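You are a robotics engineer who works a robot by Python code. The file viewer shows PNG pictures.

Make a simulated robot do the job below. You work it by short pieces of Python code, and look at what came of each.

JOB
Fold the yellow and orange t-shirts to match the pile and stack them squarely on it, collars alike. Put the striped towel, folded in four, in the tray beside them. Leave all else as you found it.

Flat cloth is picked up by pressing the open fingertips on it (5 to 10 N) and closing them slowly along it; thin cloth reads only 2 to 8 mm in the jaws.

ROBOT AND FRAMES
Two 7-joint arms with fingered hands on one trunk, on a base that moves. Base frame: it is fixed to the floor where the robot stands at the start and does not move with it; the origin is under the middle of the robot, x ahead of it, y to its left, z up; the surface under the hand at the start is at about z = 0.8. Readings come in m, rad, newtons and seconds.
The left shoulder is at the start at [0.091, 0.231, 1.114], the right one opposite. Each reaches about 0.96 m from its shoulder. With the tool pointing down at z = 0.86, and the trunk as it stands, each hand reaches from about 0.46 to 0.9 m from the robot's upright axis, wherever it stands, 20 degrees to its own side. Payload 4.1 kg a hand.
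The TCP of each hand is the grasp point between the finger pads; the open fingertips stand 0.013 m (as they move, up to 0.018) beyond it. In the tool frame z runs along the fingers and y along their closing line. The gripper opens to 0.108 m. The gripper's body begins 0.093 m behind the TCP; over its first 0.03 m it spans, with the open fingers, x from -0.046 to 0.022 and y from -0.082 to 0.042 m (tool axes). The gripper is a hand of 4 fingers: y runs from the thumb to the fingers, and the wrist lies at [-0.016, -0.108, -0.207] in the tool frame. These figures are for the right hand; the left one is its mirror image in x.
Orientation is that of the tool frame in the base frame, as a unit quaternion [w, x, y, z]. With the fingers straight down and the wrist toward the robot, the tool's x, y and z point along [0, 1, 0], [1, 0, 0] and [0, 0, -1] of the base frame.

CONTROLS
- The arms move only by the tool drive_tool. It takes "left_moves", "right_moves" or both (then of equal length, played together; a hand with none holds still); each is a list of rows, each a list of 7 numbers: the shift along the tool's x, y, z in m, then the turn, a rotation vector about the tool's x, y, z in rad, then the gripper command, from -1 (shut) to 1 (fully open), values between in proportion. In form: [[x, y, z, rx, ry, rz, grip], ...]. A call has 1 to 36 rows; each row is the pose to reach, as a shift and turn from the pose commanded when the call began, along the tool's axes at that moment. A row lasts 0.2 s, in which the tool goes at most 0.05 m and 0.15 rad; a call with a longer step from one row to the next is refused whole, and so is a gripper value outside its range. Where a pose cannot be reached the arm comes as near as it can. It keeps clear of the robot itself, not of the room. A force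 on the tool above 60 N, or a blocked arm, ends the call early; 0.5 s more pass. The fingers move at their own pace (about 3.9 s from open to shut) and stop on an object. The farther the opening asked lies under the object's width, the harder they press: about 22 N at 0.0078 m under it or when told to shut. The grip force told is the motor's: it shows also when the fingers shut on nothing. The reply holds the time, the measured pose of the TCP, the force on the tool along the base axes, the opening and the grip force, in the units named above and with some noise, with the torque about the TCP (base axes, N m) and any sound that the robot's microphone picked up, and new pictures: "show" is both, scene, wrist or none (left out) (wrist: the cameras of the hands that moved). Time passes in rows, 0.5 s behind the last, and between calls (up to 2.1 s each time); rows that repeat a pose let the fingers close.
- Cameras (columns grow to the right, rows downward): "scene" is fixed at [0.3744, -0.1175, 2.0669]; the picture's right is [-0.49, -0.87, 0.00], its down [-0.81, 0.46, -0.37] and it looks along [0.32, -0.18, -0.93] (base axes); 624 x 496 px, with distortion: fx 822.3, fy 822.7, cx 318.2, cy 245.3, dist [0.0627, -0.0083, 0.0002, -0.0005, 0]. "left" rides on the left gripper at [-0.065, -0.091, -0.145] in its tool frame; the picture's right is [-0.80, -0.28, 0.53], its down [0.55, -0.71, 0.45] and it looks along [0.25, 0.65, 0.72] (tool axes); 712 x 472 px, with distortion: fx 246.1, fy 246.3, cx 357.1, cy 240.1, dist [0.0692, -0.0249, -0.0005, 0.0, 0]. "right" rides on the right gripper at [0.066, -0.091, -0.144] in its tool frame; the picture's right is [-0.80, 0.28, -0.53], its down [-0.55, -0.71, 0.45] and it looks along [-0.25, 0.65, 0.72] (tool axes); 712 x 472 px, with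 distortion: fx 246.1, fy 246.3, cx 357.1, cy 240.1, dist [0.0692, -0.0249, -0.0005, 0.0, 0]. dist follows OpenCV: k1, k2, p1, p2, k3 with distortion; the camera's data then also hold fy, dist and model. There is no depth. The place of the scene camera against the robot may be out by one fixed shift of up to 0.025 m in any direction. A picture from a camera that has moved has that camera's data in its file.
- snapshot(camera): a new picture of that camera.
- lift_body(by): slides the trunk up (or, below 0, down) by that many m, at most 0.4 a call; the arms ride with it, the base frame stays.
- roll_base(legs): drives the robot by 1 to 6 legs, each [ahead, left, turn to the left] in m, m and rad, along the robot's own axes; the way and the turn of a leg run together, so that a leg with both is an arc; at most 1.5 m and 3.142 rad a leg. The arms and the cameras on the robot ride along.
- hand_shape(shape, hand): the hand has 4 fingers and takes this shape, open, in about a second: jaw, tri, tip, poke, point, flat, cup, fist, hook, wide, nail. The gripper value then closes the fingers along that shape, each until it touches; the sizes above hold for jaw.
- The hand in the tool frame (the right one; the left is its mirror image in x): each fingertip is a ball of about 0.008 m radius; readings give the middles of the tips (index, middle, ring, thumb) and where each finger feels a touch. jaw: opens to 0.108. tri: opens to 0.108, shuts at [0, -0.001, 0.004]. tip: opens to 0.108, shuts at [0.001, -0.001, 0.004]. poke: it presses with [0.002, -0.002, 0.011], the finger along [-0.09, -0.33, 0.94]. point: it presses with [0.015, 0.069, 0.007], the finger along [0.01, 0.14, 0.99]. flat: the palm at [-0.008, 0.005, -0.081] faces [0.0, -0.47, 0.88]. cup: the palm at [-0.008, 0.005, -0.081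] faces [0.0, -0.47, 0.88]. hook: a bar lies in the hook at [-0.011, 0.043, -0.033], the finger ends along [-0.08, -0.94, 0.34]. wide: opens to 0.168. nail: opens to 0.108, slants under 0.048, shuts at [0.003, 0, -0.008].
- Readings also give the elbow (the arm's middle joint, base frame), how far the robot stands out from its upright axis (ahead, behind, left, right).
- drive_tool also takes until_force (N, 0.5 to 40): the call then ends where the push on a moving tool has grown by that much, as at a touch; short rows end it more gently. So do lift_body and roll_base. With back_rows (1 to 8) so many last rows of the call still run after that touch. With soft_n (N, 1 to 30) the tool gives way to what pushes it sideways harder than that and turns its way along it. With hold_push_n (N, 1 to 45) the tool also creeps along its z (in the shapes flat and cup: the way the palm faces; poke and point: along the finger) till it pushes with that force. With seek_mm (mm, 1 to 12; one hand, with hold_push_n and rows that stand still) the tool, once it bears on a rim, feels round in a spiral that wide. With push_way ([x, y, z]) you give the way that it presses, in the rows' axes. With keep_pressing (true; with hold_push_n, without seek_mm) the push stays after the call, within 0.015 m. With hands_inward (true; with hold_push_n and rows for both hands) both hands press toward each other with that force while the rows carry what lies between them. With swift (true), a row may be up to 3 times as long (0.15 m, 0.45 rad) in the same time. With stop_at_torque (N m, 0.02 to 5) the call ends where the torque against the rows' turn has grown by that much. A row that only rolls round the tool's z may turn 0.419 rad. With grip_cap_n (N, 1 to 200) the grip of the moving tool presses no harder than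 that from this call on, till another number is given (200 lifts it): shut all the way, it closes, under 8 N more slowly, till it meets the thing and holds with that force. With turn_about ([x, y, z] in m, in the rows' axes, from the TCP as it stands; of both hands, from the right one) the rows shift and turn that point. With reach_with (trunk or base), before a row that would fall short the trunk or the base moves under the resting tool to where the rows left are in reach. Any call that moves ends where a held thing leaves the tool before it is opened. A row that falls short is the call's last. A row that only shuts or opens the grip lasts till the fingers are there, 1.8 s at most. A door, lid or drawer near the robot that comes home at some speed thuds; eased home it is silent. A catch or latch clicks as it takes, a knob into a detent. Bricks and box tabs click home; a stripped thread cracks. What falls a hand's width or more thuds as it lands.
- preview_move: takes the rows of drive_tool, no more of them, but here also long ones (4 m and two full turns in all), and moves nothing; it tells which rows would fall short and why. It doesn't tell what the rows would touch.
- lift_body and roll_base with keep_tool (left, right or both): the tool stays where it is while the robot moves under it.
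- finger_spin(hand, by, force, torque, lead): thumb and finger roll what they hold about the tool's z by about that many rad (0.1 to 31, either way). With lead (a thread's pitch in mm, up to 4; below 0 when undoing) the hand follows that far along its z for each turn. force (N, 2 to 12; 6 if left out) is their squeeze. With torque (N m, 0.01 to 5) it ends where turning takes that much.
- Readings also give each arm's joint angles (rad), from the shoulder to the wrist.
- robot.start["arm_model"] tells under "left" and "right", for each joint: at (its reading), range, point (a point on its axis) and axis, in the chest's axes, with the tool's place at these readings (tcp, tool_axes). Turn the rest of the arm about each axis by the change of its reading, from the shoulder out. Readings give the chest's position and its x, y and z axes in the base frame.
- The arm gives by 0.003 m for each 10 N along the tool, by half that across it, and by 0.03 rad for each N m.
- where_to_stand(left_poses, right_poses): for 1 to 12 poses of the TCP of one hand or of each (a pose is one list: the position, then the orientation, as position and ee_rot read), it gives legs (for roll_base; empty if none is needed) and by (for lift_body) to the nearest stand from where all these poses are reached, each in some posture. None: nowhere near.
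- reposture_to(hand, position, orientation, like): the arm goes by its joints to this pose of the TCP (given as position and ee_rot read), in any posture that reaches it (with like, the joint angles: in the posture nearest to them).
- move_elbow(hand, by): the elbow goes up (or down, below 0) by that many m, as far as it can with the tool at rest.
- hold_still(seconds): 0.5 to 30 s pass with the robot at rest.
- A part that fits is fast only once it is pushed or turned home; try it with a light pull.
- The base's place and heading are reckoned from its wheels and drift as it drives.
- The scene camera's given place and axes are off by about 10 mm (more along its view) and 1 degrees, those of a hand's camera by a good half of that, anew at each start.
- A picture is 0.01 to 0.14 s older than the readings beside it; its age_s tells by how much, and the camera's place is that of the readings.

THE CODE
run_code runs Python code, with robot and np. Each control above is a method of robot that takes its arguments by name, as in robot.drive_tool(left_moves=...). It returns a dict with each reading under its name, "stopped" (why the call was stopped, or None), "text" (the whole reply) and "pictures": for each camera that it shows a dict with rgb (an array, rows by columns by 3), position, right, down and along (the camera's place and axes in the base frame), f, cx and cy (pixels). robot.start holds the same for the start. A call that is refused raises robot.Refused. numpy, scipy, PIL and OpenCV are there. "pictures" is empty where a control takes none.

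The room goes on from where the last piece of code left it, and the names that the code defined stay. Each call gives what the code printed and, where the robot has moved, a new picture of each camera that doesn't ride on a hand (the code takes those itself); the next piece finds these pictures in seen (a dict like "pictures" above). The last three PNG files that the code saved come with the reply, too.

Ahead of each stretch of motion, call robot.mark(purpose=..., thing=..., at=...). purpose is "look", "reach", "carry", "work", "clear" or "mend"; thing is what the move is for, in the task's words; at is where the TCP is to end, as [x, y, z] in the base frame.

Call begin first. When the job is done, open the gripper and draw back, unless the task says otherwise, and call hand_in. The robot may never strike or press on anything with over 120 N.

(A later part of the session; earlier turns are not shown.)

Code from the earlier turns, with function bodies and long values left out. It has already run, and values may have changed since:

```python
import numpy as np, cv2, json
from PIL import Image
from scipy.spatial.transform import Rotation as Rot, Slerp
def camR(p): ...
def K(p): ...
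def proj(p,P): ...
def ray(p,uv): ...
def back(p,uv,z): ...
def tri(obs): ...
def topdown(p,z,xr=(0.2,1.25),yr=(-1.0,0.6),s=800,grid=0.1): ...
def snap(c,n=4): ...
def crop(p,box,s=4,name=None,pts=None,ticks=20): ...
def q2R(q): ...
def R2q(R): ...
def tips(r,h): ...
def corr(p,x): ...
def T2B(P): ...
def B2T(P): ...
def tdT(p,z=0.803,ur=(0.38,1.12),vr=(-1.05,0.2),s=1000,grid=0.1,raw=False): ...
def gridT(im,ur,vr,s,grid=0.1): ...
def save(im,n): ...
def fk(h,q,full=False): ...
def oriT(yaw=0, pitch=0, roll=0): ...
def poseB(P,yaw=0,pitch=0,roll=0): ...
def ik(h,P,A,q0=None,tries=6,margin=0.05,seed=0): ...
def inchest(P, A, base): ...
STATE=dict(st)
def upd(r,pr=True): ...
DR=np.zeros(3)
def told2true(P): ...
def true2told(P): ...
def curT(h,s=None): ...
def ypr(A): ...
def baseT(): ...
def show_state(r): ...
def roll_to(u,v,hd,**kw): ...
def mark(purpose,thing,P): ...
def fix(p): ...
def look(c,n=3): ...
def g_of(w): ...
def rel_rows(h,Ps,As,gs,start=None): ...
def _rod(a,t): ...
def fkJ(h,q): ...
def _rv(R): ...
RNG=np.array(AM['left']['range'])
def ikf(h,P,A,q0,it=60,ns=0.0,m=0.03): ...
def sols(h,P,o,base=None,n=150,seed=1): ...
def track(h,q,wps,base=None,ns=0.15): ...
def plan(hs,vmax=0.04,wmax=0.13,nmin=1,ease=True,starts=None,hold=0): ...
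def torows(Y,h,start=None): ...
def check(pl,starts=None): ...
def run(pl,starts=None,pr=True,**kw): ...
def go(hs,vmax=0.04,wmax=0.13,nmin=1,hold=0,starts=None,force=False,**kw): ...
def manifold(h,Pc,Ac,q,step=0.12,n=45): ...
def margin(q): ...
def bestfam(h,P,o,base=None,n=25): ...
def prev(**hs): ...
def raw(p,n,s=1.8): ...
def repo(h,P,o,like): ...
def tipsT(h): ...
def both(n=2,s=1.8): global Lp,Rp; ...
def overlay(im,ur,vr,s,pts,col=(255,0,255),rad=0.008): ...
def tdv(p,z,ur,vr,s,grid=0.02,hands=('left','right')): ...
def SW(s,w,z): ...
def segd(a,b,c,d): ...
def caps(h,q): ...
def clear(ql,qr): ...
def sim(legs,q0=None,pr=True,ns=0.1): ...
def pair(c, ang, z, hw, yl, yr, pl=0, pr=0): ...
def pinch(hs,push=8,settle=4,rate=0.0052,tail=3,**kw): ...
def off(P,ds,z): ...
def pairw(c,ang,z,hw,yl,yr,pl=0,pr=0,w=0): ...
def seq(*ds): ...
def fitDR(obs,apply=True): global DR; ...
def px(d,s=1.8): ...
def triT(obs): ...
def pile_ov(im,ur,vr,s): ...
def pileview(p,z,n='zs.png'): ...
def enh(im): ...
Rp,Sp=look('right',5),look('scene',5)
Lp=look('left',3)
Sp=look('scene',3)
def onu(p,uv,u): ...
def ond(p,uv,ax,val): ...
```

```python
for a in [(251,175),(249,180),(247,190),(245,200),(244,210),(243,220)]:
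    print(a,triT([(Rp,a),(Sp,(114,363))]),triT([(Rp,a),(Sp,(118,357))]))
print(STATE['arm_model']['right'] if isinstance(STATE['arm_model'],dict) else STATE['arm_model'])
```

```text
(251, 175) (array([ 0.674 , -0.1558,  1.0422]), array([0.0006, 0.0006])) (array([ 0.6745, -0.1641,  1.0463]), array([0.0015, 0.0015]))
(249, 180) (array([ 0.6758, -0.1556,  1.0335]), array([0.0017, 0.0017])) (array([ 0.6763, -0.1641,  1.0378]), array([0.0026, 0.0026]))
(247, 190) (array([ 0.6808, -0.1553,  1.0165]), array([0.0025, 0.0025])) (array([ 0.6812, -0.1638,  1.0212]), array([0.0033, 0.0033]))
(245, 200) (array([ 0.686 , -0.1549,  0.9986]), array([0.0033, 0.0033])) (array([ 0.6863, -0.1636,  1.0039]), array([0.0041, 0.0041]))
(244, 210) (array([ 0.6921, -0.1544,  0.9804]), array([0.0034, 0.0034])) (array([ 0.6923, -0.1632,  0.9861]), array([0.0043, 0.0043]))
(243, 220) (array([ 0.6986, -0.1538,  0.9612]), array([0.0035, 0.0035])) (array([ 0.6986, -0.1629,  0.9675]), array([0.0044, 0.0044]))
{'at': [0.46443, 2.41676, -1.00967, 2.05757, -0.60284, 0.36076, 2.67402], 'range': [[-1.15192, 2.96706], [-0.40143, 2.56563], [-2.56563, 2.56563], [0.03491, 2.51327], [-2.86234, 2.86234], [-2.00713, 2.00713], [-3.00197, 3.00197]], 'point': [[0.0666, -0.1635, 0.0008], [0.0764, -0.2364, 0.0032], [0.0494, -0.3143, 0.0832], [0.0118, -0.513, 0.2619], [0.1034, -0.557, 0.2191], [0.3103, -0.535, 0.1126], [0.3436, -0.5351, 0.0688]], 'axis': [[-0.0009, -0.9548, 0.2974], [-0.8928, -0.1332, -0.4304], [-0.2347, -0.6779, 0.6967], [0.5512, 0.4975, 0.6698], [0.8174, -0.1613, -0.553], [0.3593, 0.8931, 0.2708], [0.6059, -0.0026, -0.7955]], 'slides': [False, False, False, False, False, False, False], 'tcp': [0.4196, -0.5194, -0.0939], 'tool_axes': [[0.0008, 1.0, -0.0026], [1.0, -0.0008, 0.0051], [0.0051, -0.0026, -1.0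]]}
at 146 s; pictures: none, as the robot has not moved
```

```python
b=baseT()
legs=[(b,{'right':((0.70,-0.33,1.07),(30,20,45))}),
      (b,{'right':((0.655,-0.22,1.048),(-15,0,88))}),
      (b,{'right':((0.68,-0.142,1.048),(-15,0,88))}),
      (b,{'right':((0.79,-0.14,1.15),(20,10,55)),'left':((0.62,-0.12,1.35),(-115,0,0))}),
      (b,{'right':((0.88,-0.10,1.30),(70,20,0)),'left':((0.56,-0.10,1.30),(-90,0,0))})]
q=sim(legs)
print(RNG.round(2))
for hb in [(0.124,-0.115,0,1.409),(0.124,-0.115,0,1.198)]:
  for z in ([1.3] if hb[3]>1.3 else [1.1,0.84]):
    for v in (0.15,-0.1,-0.3):
      for h,P,o in [('left',(0.56,v,z),(-90,-30,0)),('left',(0.56,v,z),(-60,-30,0)),('right',(0.88,v,z),(90,30,0)),('right',(0.88,v,z),(60,35,0))]:
        r=bestfam(h,P,o,base=np.array(hb)); print(hb[3],h,P,o,{k:(round(x[0],2),None if x[1] is None else x[1].round(1)) for k,x in r.items() if k=='A'})
```

```text
r err 0.000 m 0.74 [ 0.4  1.  -0.5  1.8  2.  -0.7 -0.3] ez 1.21 | clr 0.306
 r err 0.000 m 0.46 [ 0.2  0.9 -0.9  2.1  2.   0.3  0.3] ez 1.17 | clr 0.308
 r err 0.000 m 0.53 [ 0.4  0.8 -1.1  2.   2.2  0.5  0.1] ez 1.16 | clr 0.264
 l err 0.000 m 0.57 [ 1.4  0.7 -0.8  1.9  2.  -1.4 -0.5] ez 1.43 | r err 0.000 m 0.68 [ 1.2  0.9 -1.4  1.7  2.2 -0.1  0.3] ez 1.38 | clr 0.126
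 l err 0.000 m 0.13 [ 1.3  0.9 -0.9  2.4  1.7 -1.2  0.2] ez 1.42 | r err 0.000 m 1.04 [ 1.4  0.7 -1.   1.4  1.8 -0.8 -0.4] ez 1.42 | clr 0.166
[[-1.15  2.97]
 [-0.4   2.57]
 [-2.57  2.57]
 [ 0.03  2.51]
 [-2.86  2.86]
 [-2.01  2.01]
 [-3.    3.  ]]
1.409 left (0.56, 0.15, 1.3) (-90, -30, 0) {'A': (np.float64(0.12), array([ 1. ,  1.1, -0.4,  2.4,  1.9, -1.9, -0.1]))}
1.409 left (0.56, 0.15, 1.3) (-60, -30, 0) {'A': (np.float64(0.13), array([ 1. ,  1.2, -0.5,  2.4,  1.8, -1.9,  0.4]))}
1.409 right (0.88, 0.15, 1.3) (90, 30, 0) {'A': (-1, None)}
1.409 right (0.88, 0.15, 1.3) (60, 35, 0) {'A': (np.float64(0.71), array([ 1.6,  0.3, -1.6,  1.2,  0.6, -0.1,  1.2]))}
1.409 left (0.56, -0.1, 1.3) (-90, -30, 0) {'A': (np.float64(0.32), array([ 2.1,  0.8, -1.6,  2.2,  2. , -1.1,  0.1]))}
1.409 left (0.56, -0.1, 1.3) (-60, -30, 0) {'A': (np.float64(0.31), array([ 2.2,  0.8, -1.8,  2.2,  2. , -1. ,  0.6]))}
1.409 right (0.88, -0.1, 1.3) (90, 30, 0) {'A': (np.float64(0.76), array([ 1.3,  0.5, -0.6,  1. ,  2. , -1.2, -1. ]))}
1.409 right (0.88, -0.1, 1.3) (60, 35, 0) {'A': (np.float64(0.88), array([ 1. ,  0.5, -0.5,  1.6,  1.2, -0.9, -0.1]))}
1.409 left (0.56, -0.3, 1.3) (-90, -30, 0) {'A': (-1, None)}
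1.409 left (0.56, -0.3, 1.3) (-60, -30, 0) {'A': (-1, None)}
1.409 right (0.88, -0.3, 1.3) (90, 30, 0) {'A': (np.float64(0.41), array([ 1.2,  0.7, -0.3,  0.9,  2. , -1.6, -1.1]))}
1.409 right (0.88, -0.3, 1.3) (60, 35, 0) {'A': (np.float64(0.94), array([ 1. ,  1. , -0.6,  1.6,  1.9, -0.8, -0.6]))}
1.198 left (0.56, 0.15, 1.1) (-90, -30, 0) {'A': (np.float64(0.13), array([ 1. ,  1.2, -0.5,  2.4,  1.9, -1.9, -0.1]))}
1.198 left (0.56, 0.15, 1.1) (-60, -30, 0) {'A': (np.float64(0.14), array([ 1. ,  1.2, -0.5,  2.4,  1.8, -1.9,  0.4]))}
1.198 right (0.88, 0.15, 1.1) (90, 30, 0) {'A': (-1, None)}
1.198 right (0.88, 0.15, 1.1) (60, 35, 0) {'A': (np.float64(0.72), array([ 1.6,  0.3, -1.6,  1.2,  0.6, -0.1,  1.1]))}
1.198 left (0.56, -0.1, 1.1) (-90, -30, 0) {'A': (np.float64(0.33), array([ 2. ,  0.8, -1.5,  2.2,  2. , -1.1,  0.1]))}
1.198 left (0.56, -0.1, 1.1) (-60, -30, 0) {'A': (np.float64(0.32), array([ 2.1,  0.8, -1.7,  2.2,  2. , -1. ,  0.6]))}
1.198 right (0.88, -0.1, 1.1) (90, 30, 0) {'A': (np.float64(0.75), array([ 1.3,  0.5, -0.6,  1. ,  2. , -1.3, -0.9]))}
1.198 right (0.88, -0.1, 1.1) (60, 35, 0) {'A': (np.float64(0.88), array([ 1. ,  0.5, -0.5,  1.6,  1.2, -0.9, -0.1]))}
1.198 left (0.56, -0.3, 1.1) (-90, -30, 0) {'A': (-1, None)}
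1.198 left (0.56, -0.3, 1.1) (-60, -30, 0) {'A': (-1, None)}
1.198 right (0.88, -0.3, 1.1) (90, 30, 0) {'A': (np.float64(0.4), array([ 1.2,  0.7, -0.3,  0.9,  2. , -1.6, -1.1]))}
1.198 right (0.88, -0.3, 1.1) (60, 35, 0) {'A': (np.float64(0.94), array([ 1. ,  1. , -0.6,  1.6,  1.9, -0.8, -0.6]))}
1.198 left (0.56, 0.15, 0.84) (-90, -30, 0) {'A': (np.float64(0.17), array([ 0.4,  0.9, -0.6,  2.3,  1.1, -1.8, -0.4]))}
1.198 left (0.56, 0.15, 0.84) (-60, -30, 0) {'A': (np.float64(0.19), array([ 0.4,  0.9, -0.6,  2.3,  1. , -1.8,  0.1]))}
1.198 right (0.88, 0.15, 0.84) (90, 30, 0) {'A': (-1, None)}
1.198 right (0.88, 0.15, 0.84) (60, 35, 0) {'A': (-1, None)}
1.198 left (0.56, -0.1, 0.84) (-90, -30, 0) {'A': (np.float64(0.37), array([ 1. ,  0.5, -1.2,  2.1,  1.1, -1.6,  0.1]))}
1.198 left (0.56, -0.1, 0.84) (-60, -30, 0) {'A': (np.float64(0.37), array([ 1. ,  0.5, -1.2,  2.1,  1. , -1.6,  0.7]))}
1.198 right (0.88, -0.1, 0.84) (90, 30, 0) {'A': (-1, None)}
1.198 right (0.88, -0.1, 0.84) (60, 35, 0) {'A': (np.float64(1.0), array([ 1. ,  0.6, -1.1,  1.4,  1.9, -0.2, -0.7]))}
1.198 left (0.56, -0.3, 0.84) (-90, -30, 0) {'A': (-1, None)}
1.198 left (0.56, -0.3, 0.84) (-60, -30, 0) {'A': (-1, None)}
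1.198 right (0.88, -0.3, 0.84) (90, 30, 0) {'A': (-1, None)}
1.198 right (0.88, -0.3, 0.84) (60, 35, 0) {'A': (np.float64(1.04), array([ 0.7,  0.6, -0.4,  1.3,  1.8, -0.8, -1.1]))}
at 146 s; pictures: none, as the robot has not moved
```

```python
Rp0,Sp0=Rp,Sp
mark('reach','orange t-shirt',(0.68,-0.142,1.048))
r=go({'right':[((0.70,-0.33,1.08),(30,18,45),0.037),((0.660,-0.215,1.048),(-15,0,88),0.034)]},vmax=0.04,wmax=0.14)
Rp=look('right',3); Sp=look('scene',2)
T=[T2B(np.array(x)) for x in [(0.6636,-0.2086,1.1513),(0.6724,-0.1724,1.062),(0.674,-0.156,1.042),(0.68,-0.142,1.048)]]
uv=proj(Rp,np.array(T)); print(uv.round(1))
raw(Rp,'zr.png',1.8); crop(Rp,(220,120,500,400),3.5,'c1.png',pts=uv); raw(Sp,'zs.png',1.5)
```

```text
preview 16 rows: ['every row is in reach']
t 150.1 stopped: None | base [ 0.124 -0.115 -0.248  1.408]
 left  P [ 0.6799 -0.1205  1.3597] ypr [-135.    -0.1   -0.1] F [-0.7  0.8 -1.1] w 0.0 gf 21.7 q [ 1.43  0.58 -0.68  1.58  2.1  -1.77 -0.88] elb [0.58 0.21 1.42]
 right P [ 0.6597 -0.2152  1.0495] ypr [-15.   -0.2  88.4] F [-1.8 -1.3  0.9] w 0.034 gf 0.0 q [ 0.14  0.81 -0.7   2.04  2.29  0.19 -0.04] elb [ 0.26 -0.62  1.14]
  > right joints allow a turn about the tool's z of: [3.316, -0.175]
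[[230.6 201. ]
 [319.9 288.7]
 [328.9 307.4]
 [317.1 306.2]]
at 150 s; pictures: scene, zr.png, c1.png, zs.png
```

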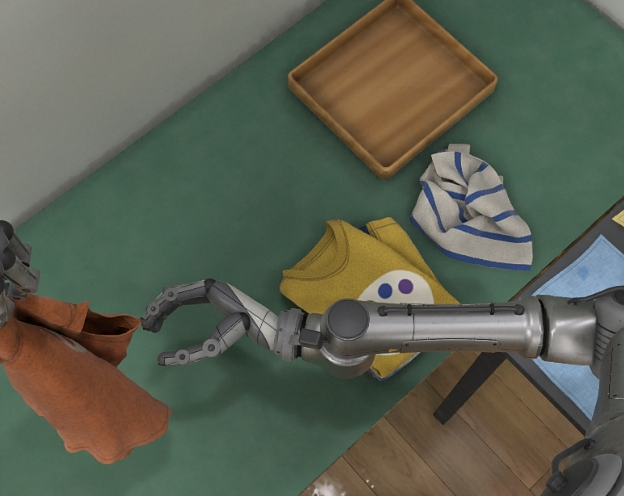

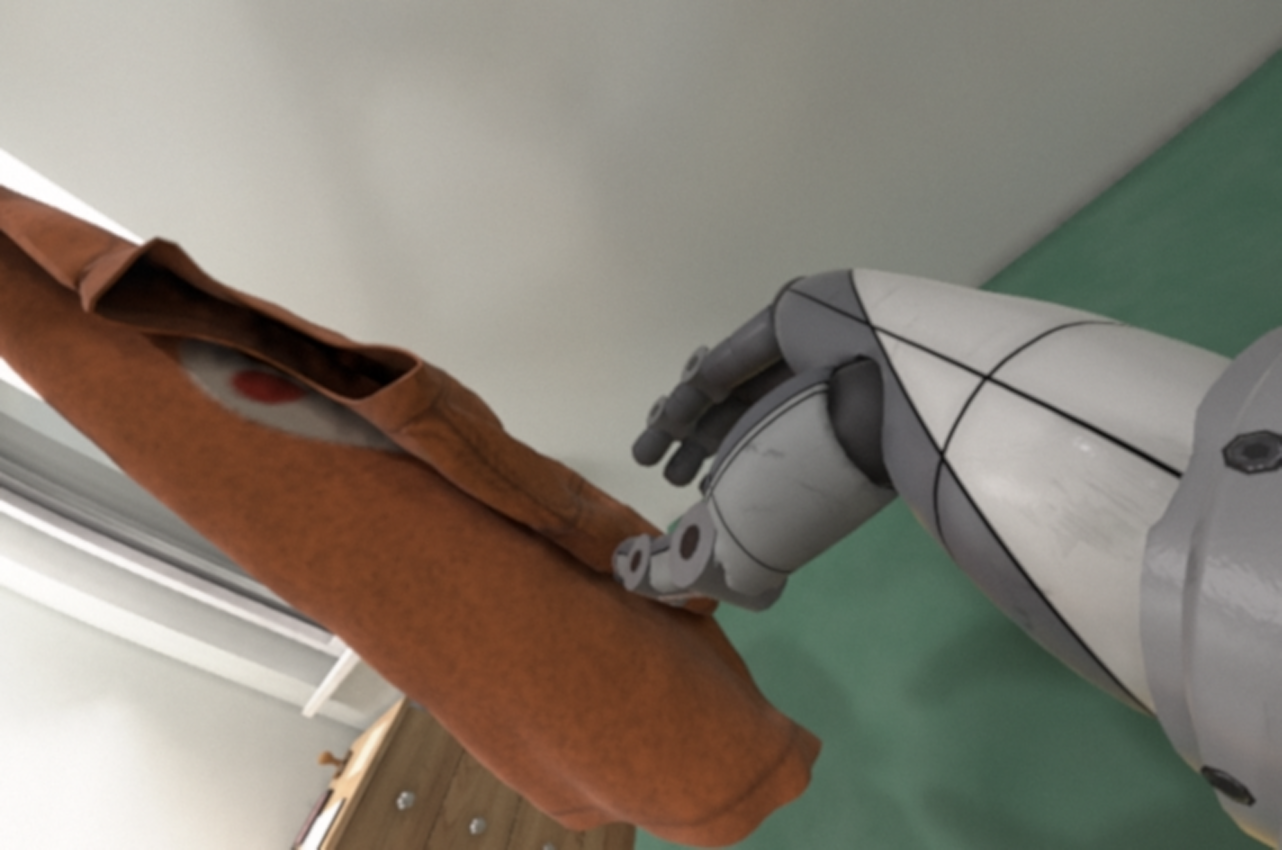

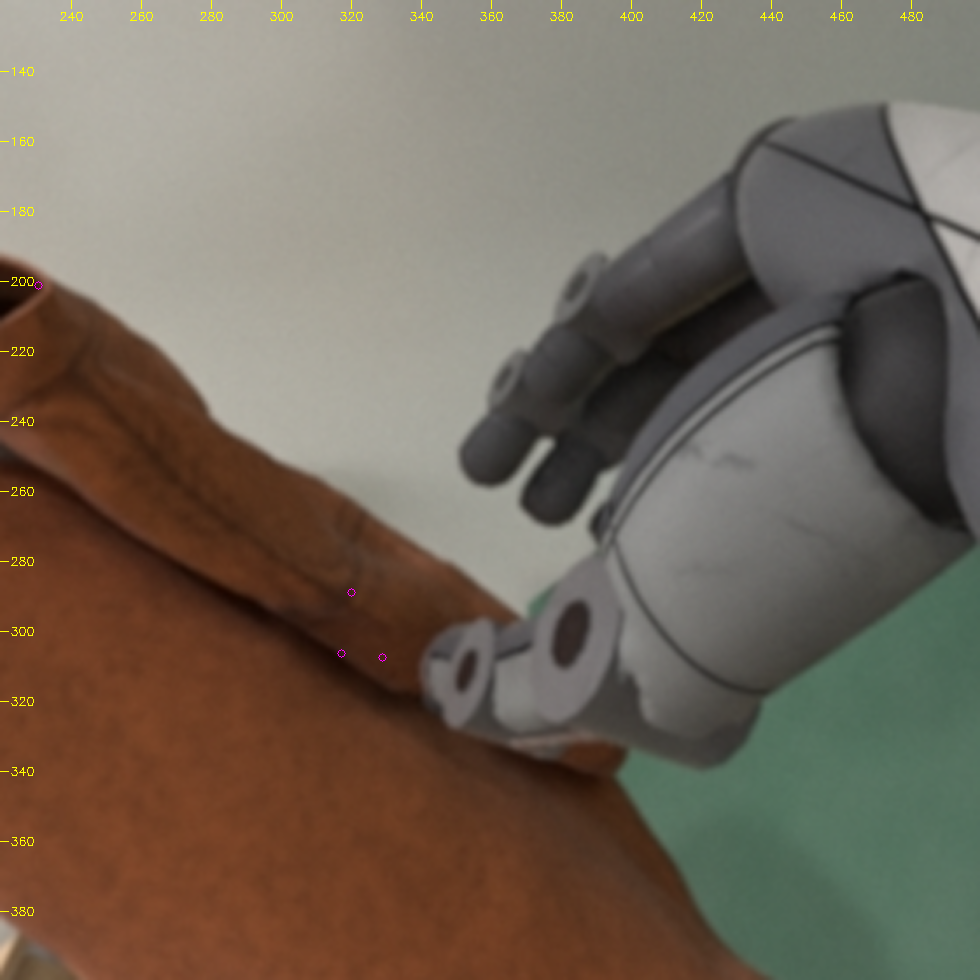

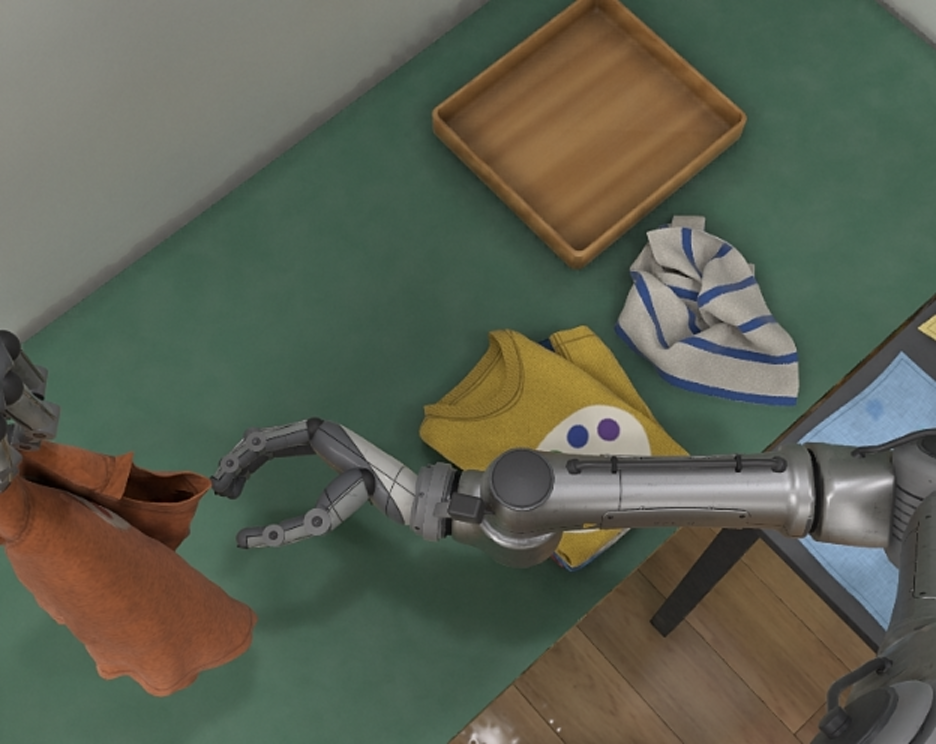

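```python
print(triT([(Rp,(315,294)),(Rp0,(254,168))]))
r=go({'right':[((0.667,-0.184,1.047),(-27,0,88),0.04),((0.687,-0.147,1.047),(-30,0,88),0.04)]},vmax=0.02,wmax=0.12)
Rp=look('right',2); raw(Rp,'zr.png',1.8); Sp=look('scene',2); crop(Sp,(0,250,250,470),4,'c2.png')
```

```text
(array([ 0.672 , -0.1649,  1.0602]), array([0.0017, 0.0017]))
preview 5 rows: ['every row is in reach']
t 152.6 stopped: None | base [ 0.124 -0.115 -0.248  1.408]
 left  P [ 0.6796 -0.1198  1.3598] ypr [-135.    -0.1   -0.1] F [-1.   1.1 -0.7] w 0.0 gf 22.1 q [ 1.43  0.58 -0.68  1.59  2.1  -1.77 -0.88] elb [0.58 0.21 1.43]
 right P [ 0.6863 -0.1464  1.0463] ypr [-29.6  -0.   87.9] F [-3.8 -2.8  1.8] w 0.0389 gf 0.0 q [ 0.22  0.6  -0.83  2.03  2.34  0.6  -0.26] elb [ 0.29 -0.55  1.09]
  > right joints allow a turn about the tool's z of: [0.524, -0.349]
at 153 s; pictures: scene, zr.png, c2.png
```

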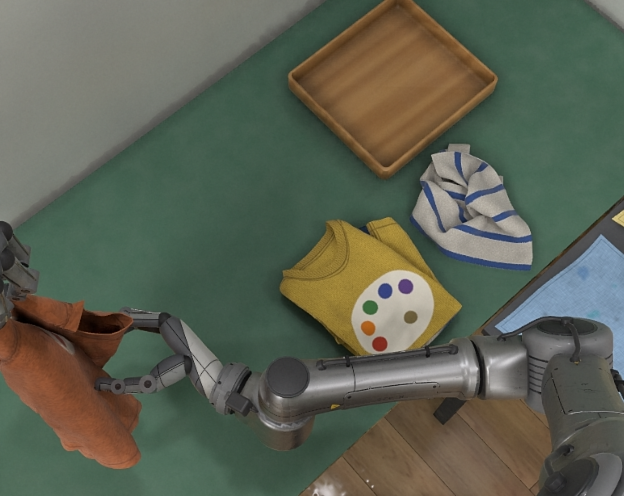

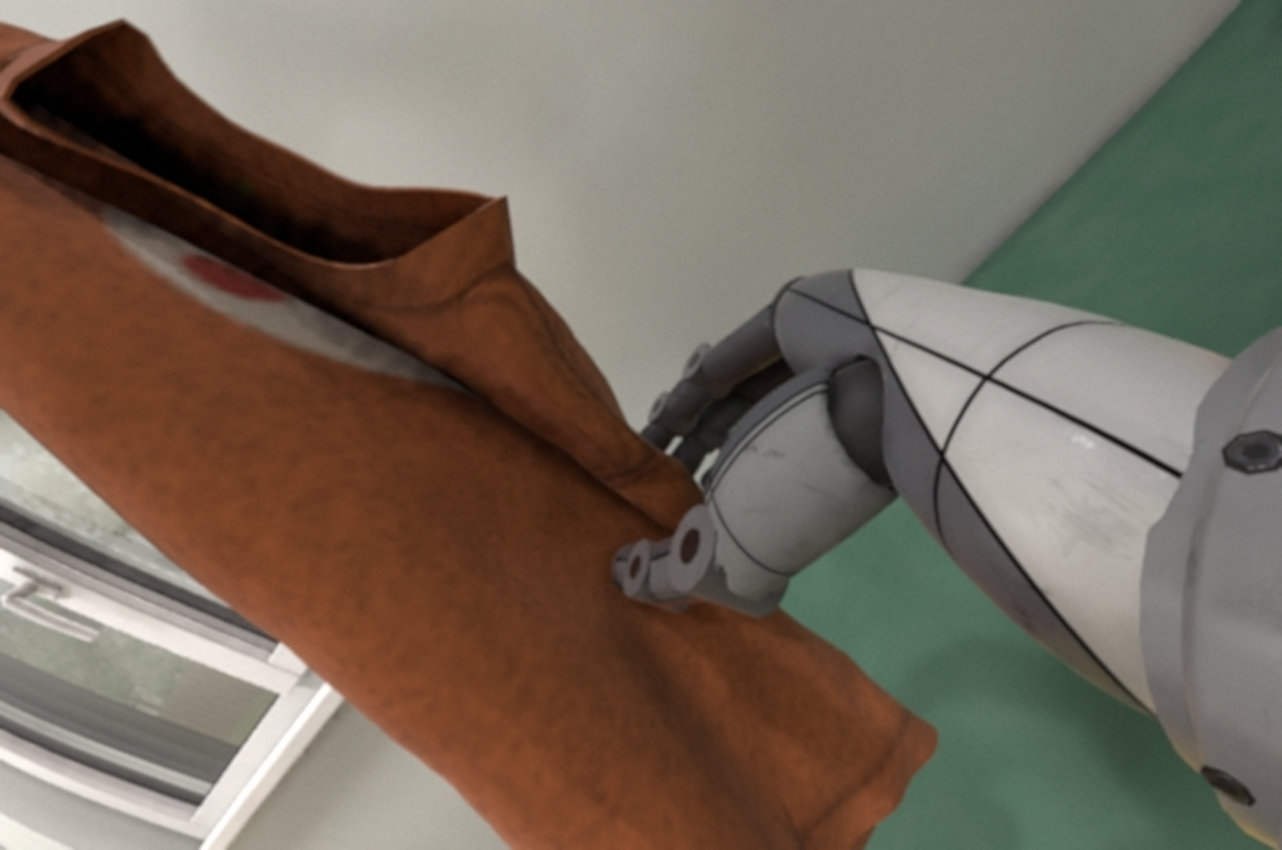

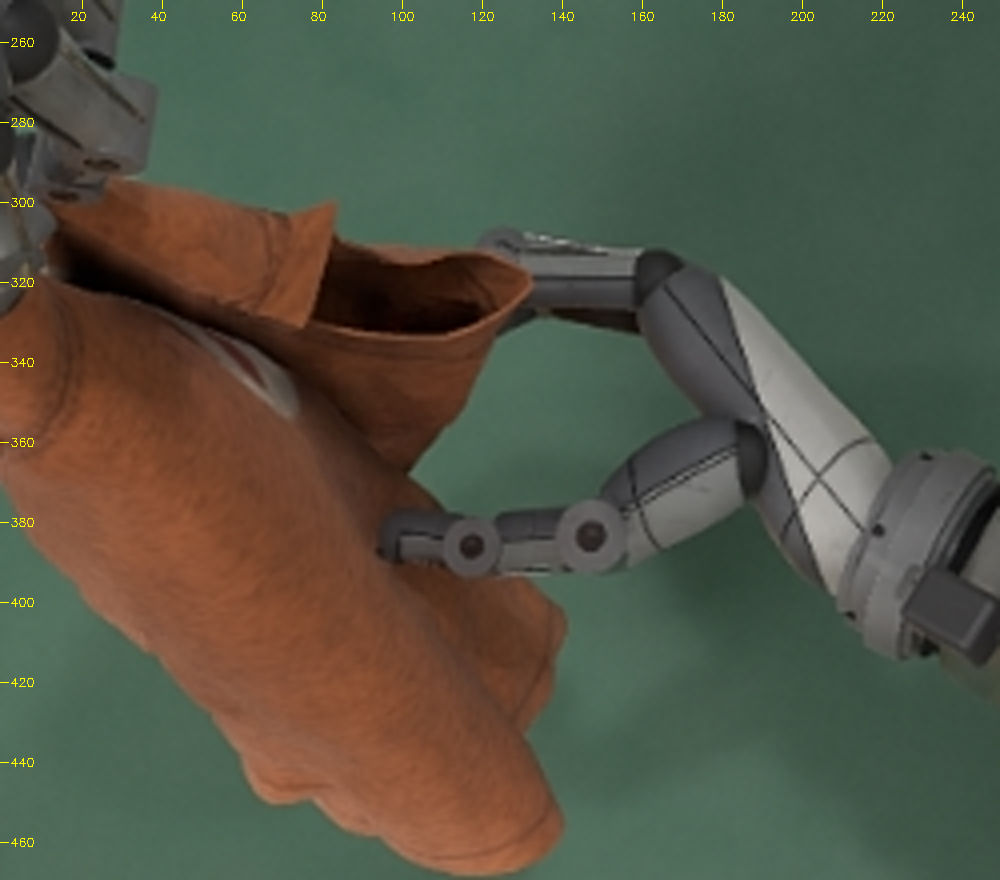

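```python
r=go({'right':[((0.686,-0.152,1.054),(-30,0,88),0.024),((0.687,-0.150,1.055),(-30,0,88),0.0)]},hold=3)
Rp=look('right',2); raw(Rp,'zr.png',1.8); Sp=look('scene',2); crop(Sp,(0,250,250,470),4,'c2.png')
```

```text
preview 11 rows: ['every row is in reach']
t 156.4 stopped: None | base [ 0.124 -0.115 -0.248  1.408]
 left  P [ 0.6796 -0.1199  1.3598] ypr [-135.    -0.1   -0.1] F [-1.   1.  -0.7] w 0.0 gf 22.0 q [ 1.43  0.58 -0.68  1.59  2.1  -1.77 -0.88] elb [0.58 0.21 1.43]
 right P [ 0.6874 -0.1507  1.0543] ypr [-30.2   0.   87.9] F [-2.  -0.9  2.6] w 0.0069 gf 22.4 q [ 0.23  0.62 -0.83  2.05  2.37  0.62 -0.27] elb [ 0.3  -0.56  1.1 ]
  > left_mean force: [-1.03, 1.02, -0.7]
  > right_mean force: [-1.95, -0.93, 2.38]
  > right joints allow a turn about the tool's z of: [0.524, -0.349]
at 157 s; pictures: scene, zr.png, c2.png
```

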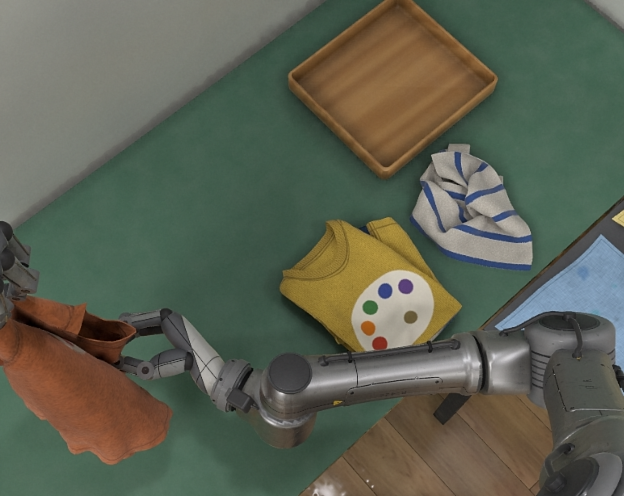

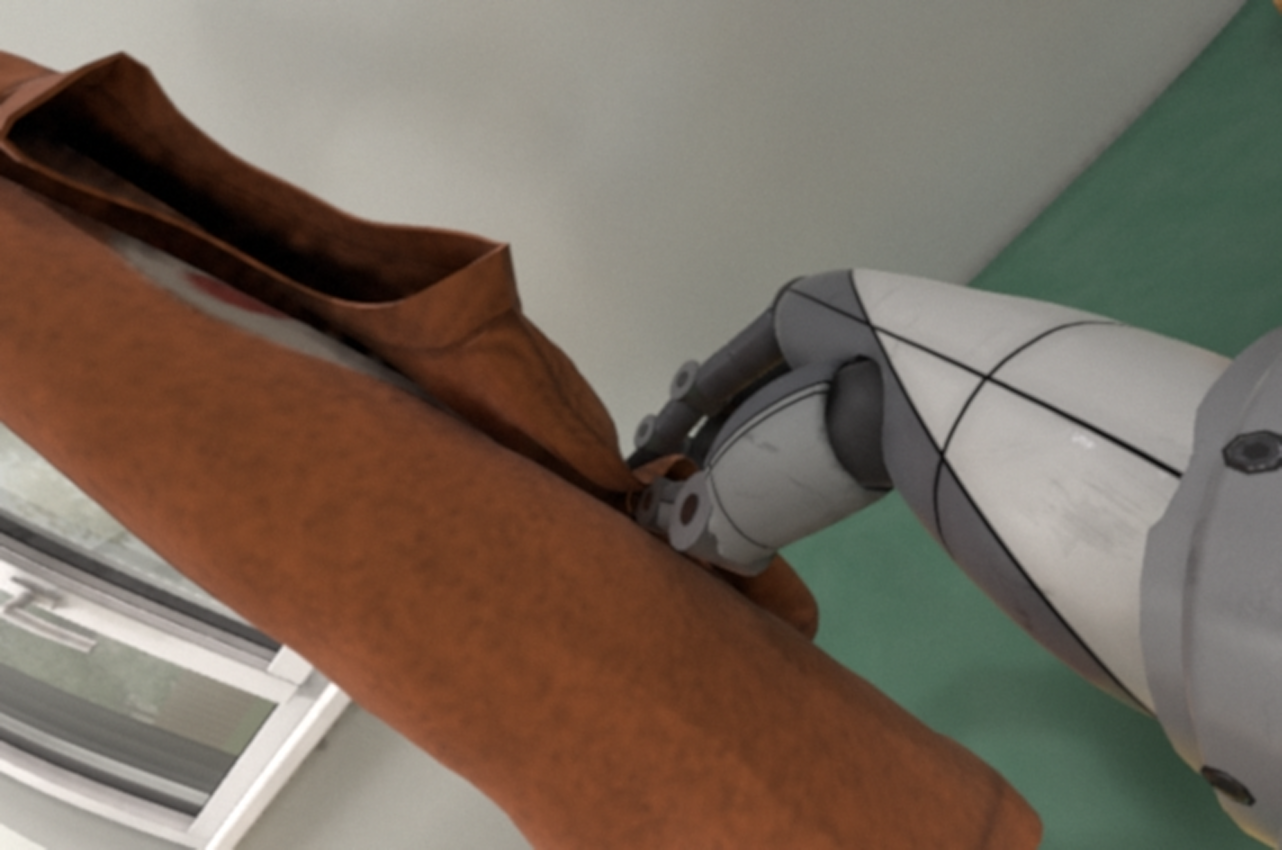

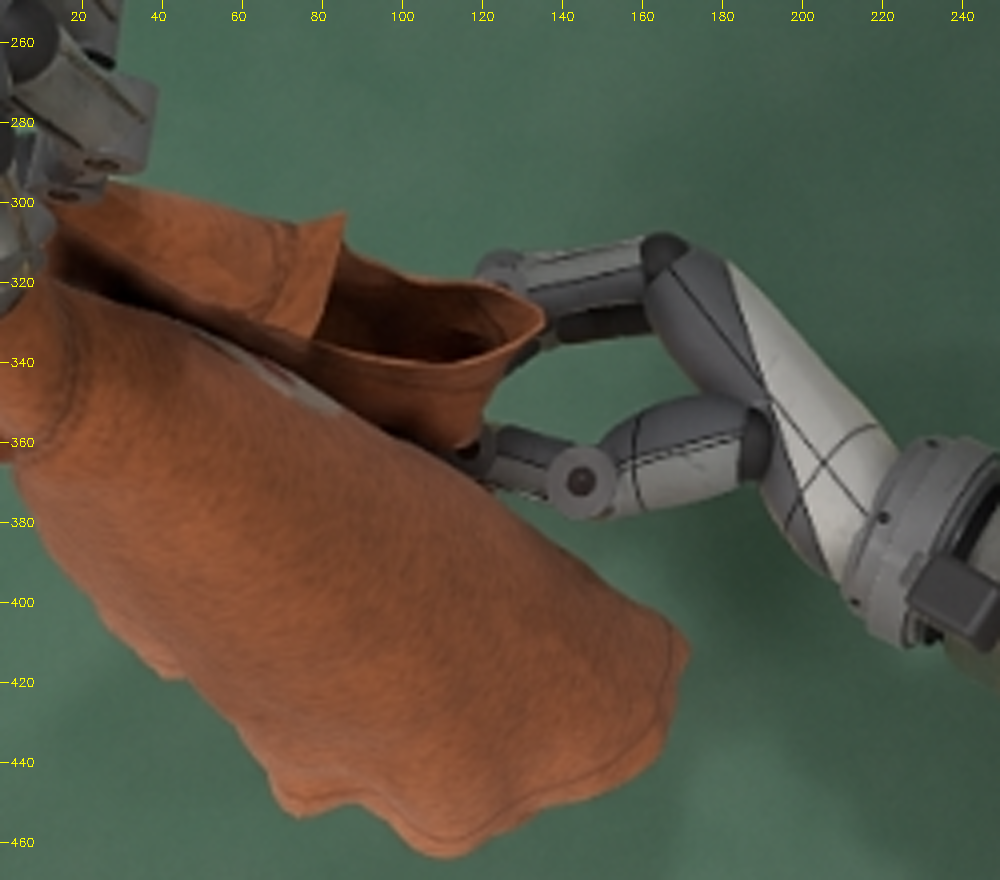

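```python
print(STATE['stands out'])
def SF(C,th):
    a=np.array([np.cos(np.radians(th)),np.sin(np.radians(th)),0]); c=np.array([a[1],-a[0],0])
    return lambda s,w,z: np.array([C[0],C[1],0])+a*s+c*w+[0,0,z]
F=SF((0.675,-0.36),80)
b0=baseT()
def trial(b1,b2,oL0,oR0,oL1,oR1,s1=0.25):
    b1=np.array(b1,float); b2=np.array(b2,float)
    # pose at b0 that rides to start pose at b1
    def ride(P,o,ba,bb):
        R=Rot.from_euler('z',ba[2]-bb[2],degrees=True); d=R.apply([P[0]-bb[0],P[1]-bb[1],0])
        return (np.array([ba[0]+d[0],ba[1]+d[1],P[2]+ba[3]-bb[3]]),(o[0]+ba[2]-bb[2],o[1],o[2]))
    A0,B0=F(0.58,-0.168,1.09),F(0.56,0.143,1.11)
    legs=[(b0,{'right':((0.80,-0.11,1.15),(10,10,55)),'left':((0.64,-0.07,1.35),(-115,0,0))}),
          (b0,{'left':ride(A0,oL0,b0,b1),'right':ride(B0,oR0,b0,b1)})]
    A1,B1=F(0.08,-0.168,0.87),F(0.06,0.143,0.87)
    legs+=[(b1,{'left':ride((A1+ride(A0,oL0,b2,b1)[0])/2,np.add(oL0,oL1)/2,b1,b2),'right':ride((B1+ride(B0,oR0,b2,b1)[0])/2,np.add(oR0,oR1)/2,b1,b2)}),
           (b1,{'left':ride(A1,oL1,b1,b2),'right':ride(B1,oR1,b1,b2)}),
           (b2,{'left':(F(0.08,-0.168,0.825),oL1),'right':(F(0.06,0.143,0.825),oR1)})]
    print(b1,b2); sim(legs); return legs
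for b1,b2 in [((0.08,0.06,-5,1.198),(0.09,-0.15,-10,1.198)),((0.09,-0.10,-3,1.198),(0.09,-0.10,-3,1.198))]:
    L=trial(b1,b2,(-90,-5,0),(60,15,0),(-85,-30,0),(65,35,0))
```

```text
[0.7, 0.29, 0.4, 0.52]
[ 0.08   0.06  -5.     1.198] [  0.09   -0.15  -10.      1.198]
 l err 0.000 m 0.52 [ 1.3  0.8 -0.7  1.9  2.1 -1.5 -0.6] ez 1.43 | r err 0.000 m 0.15 [ 1.4  0.9 -1.7  1.7  2.7  0.2 -0. ] ez 1.43 | clr 0.116
 l err 0.000 m 0.36 [ 1.1  1.3 -0.7  2.2  2.  -1.3 -0.4] ez 1.44 | r err 0.002 m 0.33 [ 1.7  0.  -0.8  0.4  1.6 -1.  -0.6] ez 1.47 | clr 0.165
 l err 0.000 m 0.20 [ 1.2  1.  -1.1  2.3  1.5 -1.3  0.2] ez 1.18 | r err 0.000 m 0.82 [ 1.2  0.4 -0.8  1.1  1.7 -0.9 -0.7] ez 1.11 | clr 0.164
 l err 0.000 m 0.43 [ 1.3  0.5 -1.4  2.1  1.2 -1.4  0.5] ez 1.13 | r err 0.000 m 0.87 [ 0.9  0.5 -0.5  1.1  1.9 -1.  -1.1] ez 1.01 | clr 0.155
 l err 0.000 m 0.48 [ 1.2  0.5 -1.5  2.   1.2 -1.3  0.5] ez 1.11 | r err 0.000 m 0.80 [ 0.8  0.4 -0.5  1.   1.9 -1.  -1.3] ez 0.99 | clr 0.155
[ 0.09  -0.1   -3.     1.198] [ 0.09  -0.1   -3.     1.198]
 l err 0.000 m 0.52 [ 1.3  0.8 -0.7  1.9  2.1 -1.5 -0.6] ez 1.43 | r err 0.000 m 0.15 [ 1.4  0.9 -1.7  1.7  2.7  0.2 -0. ] ez 1.43 | clr 0.116
 l err 0.000 m 0.52 [ 0.9  1.6 -0.6  2.   2.2 -1.4 -0.8] ez 1.47 | r err 0.062 m 0.16 [ 1.8 -0.2 -0.9  0.2  1.7 -0.9 -0.5] ez 1.46 | clr 0.134
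 l err 0.000 m 0.18 [ 1.2  1.  -1.   2.3  1.5 -1.3  0.1] ez 1.17 | r err 0.061 m 0.03 [ 1.6  0.1 -1.5  0.1  2.8 -1.1 -1.3] ez 1.20 | clr 0.164
 l err 0.000 m 0.64 [ 1.4  0.2 -1.4  1.8  1.3 -1.4  0.4] ez 1.14 | r err 0.048 m 0.03 [ 1.2  0.5 -1.2  0.1  2.8 -1.4 -1.8] ez 1.11 | clr 0.057
 l err 0.000 m 0.62 [ 1.3  0.2 -1.5  1.8  1.2 -1.3  0.4] ez 1.12 | r err 0.033 m 0.03 [ 1.2  0.4 -1.2  0.1  2.8 -1.4 -1.8] ez 1.09 | clr 0.059
at 157 s; pictures: none, as the robot has not moved
```

```python
Lp=look('left',3)
im=tdT(Lp,0.0,(-0.4,1.2),(-0.6,0.9),600,0.1); Image.fromarray(im).save('c1.png')
im=tdT(Lp,0.80,(0.3,1.1),(-0.45,0.35),1000,0.1); Image.fromarray(im).save('c2.png')
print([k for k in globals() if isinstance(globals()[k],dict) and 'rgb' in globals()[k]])
```

```text
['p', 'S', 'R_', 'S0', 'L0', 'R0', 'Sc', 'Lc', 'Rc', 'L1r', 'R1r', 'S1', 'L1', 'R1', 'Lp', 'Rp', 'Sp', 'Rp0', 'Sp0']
at 158 s; pictures: c1.png, c2.png
```

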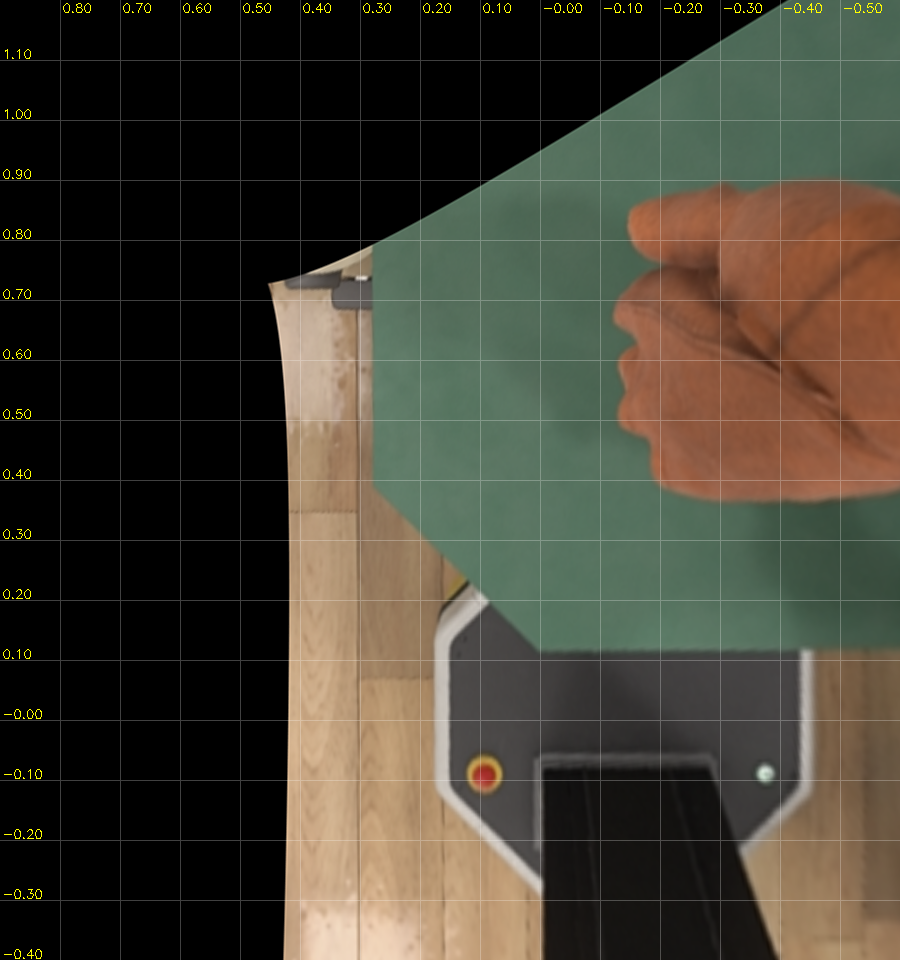

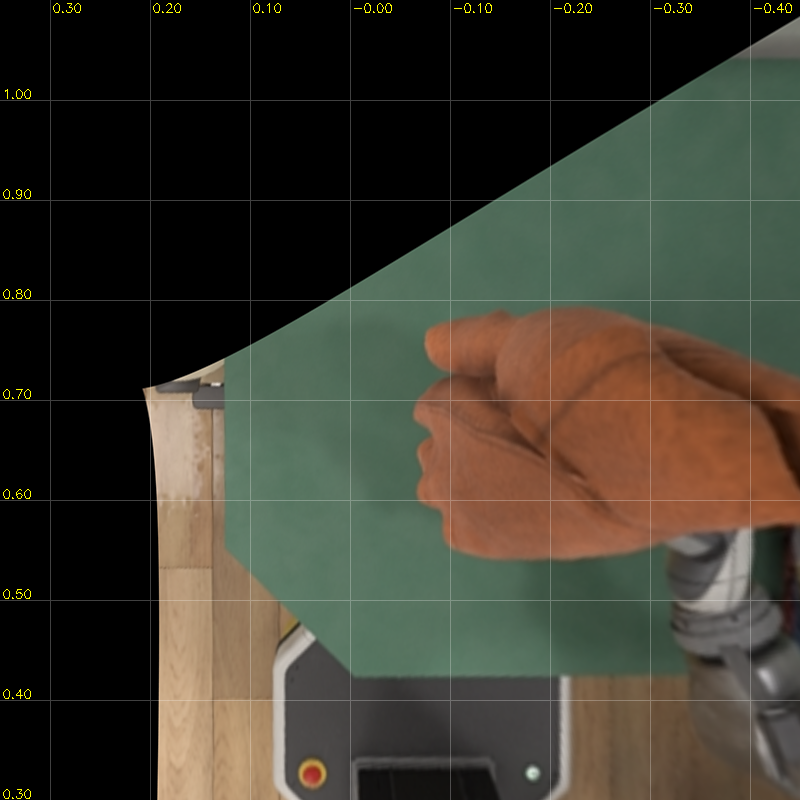

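```python
def ride(P,o,ba,bb):
    R=Rot.from_euler('z',ba[2]-bb[2],degrees=True); d=R.apply([P[0]-bb[0],P[1]-bb[1],0])
    return (np.array([ba[0]+d[0],ba[1]+d[1],P[2]+ba[3]-bb[3]]),(o[0]+ba[2]-bb[2],o[1],o[2]))
b0=baseT(); b1=np.array((0.10,0.11,-5,1.198)); b2=np.array((0.10,-0.15,-10,1.198))
A0,B0=F(0.58,-0.166,1.07),F(0.56,0.142,1.088)
l3=ride(A0,(-92,-5,0),b0,b1); r3=ride(B0,(62,15,0),b0,b1); print(l3,r3,np.linalg.norm(l3[0]-r3[0]))
hs={'left':[((0.66,-0.10,1.355),(-125,0,0),0),((0.625,-0.04,1.32),(-103,-2,0),0),(l3[0],l3[1],0)],
    'right':[((0.79,-0.15,1.11),(5,12,62),0),((0.885,-0.08,1.22),(42,16,25),0),(r3[0],r3[1],0)]}
pl=plan(hs,0.035,0.12); d=np.linalg.norm(pl['left'][:,:3]-pl['right'][:,:3],axis=1); print(d.round(3))
print(check(pl))
q=sim([(b0,{h:(pl[h][k,:3],pl[h][k,3:6]) for h in pl}) for k in range(2,len(d),3)])
```

```text
(array([0.6235, 0.0571, 1.2802]), (np.float64(-87.24788303588657), -5, 0)) (array([0.9284, 0.009 , 1.2982]), (np.float64(66.75211696411343), 15, 0)) 0.30917309067899157
[0.304 0.3   0.296 0.292 0.289 0.285 0.283 0.281 0.279 0.276 0.275 0.276 0.278 0.28  0.283 0.286 0.29  0.296 0.302 0.309]
preview 20 rows: ['every row is in reach']
True
 l err 0.000 m 0.30 [ 1.4  0.6 -0.7  1.6  2.1 -1.7 -0.9] ez 1.43 | r err 0.000 m 0.32 [ 0.5  0.8 -1.   2.   2.5  0.5 -0.2] ez 1.18 | clr 0.214
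 l err 0.000 m 0.37 [ 1.4  0.7 -0.7  1.7  2.1 -1.6 -0.8] ez 1.43 | r err 0.000 m 0.32 [ 0.9  0.9 -1.3  1.8  2.5  0.3 -0.1] ez 1.29 | clr 0.178
 l err 0.000 m 0.46 [ 1.4  0.7 -0.8  1.8  2.1 -1.5 -0.7] ez 1.43 | r err 0.000 m 0.49 [ 1.2  0.9 -1.5  1.7  2.4  0.1  0.1] ez 1.38 | clr 0.149
 l err 0.000 m 0.53 [ 1.3  0.9 -0.8  2.   2.  -1.4 -0.5] ez 1.43 | r err 0.000 m 0.76 [ 1.4  0.8 -1.5  1.5  2.1 -0.2  0.2] ez 1.42 | clr 0.129
 l err 0.000 m 0.40 [ 1.3  1.  -0.8  2.1  2.  -1.3 -0.4] ez 1.43 | r err 0.000 m 0.93 [ 1.4  0.7 -1.3  1.3  1.9 -0.5  0. ] ez 1.42 | clr 0.138
 l err 0.000 m 0.31 [ 1.2  1.1 -0.8  2.2  1.9 -1.3 -0.3] ez 1.43 | r err 0.000 m 0.88 [ 1.5  0.5 -1.2  1.1  1.9 -0.7 -0.2] ez 1.44 | clr 0.153
at 158 s; pictures: scene
```

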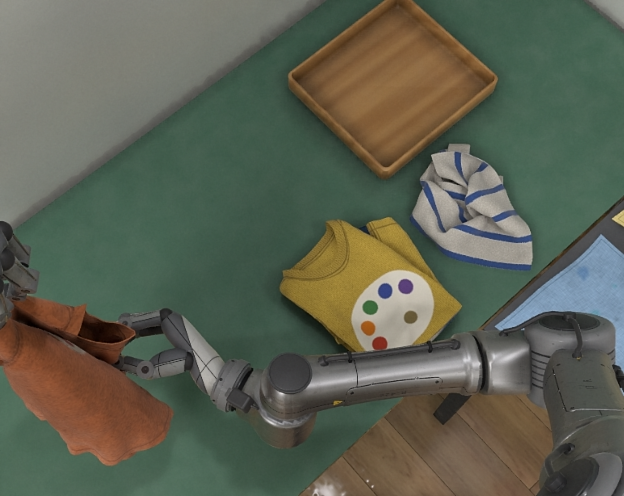

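```python
mark('work','orange t-shirt',r3[0])
r=run(pl)
both(2)
```

```text
t 163.4 stopped: None | base [ 0.124 -0.115 -0.248  1.409]
 left  P [0.6236 0.0569 1.2799] ypr [-87.5  -4.8   0.2] F [-1.3 -0.2  0.4] w 0.0 gf 22.4 q [ 1.02  1.18 -0.61  2.26  1.85 -1.35 -0.24] elb [0.44 0.42 1.4 ]
 right P [0.9262 0.0102 1.3001] ypr [66.9 15.2 -0.3] F [-1.1 -0.6  1.2] w 0.0036 gf 22.1 q [ 1.72  0.4  -1.43  0.96  2.13 -0.69 -0.44] elb [ 0.59 -0.34  1.5 ]
  > left joints allow a turn about the tool's z of: [3.142, -0.873]
  > right joints allow a turn about the tool's z of: [0.698, -0.175]
at 164 s; pictures: scene, zl.png, zr.png
```

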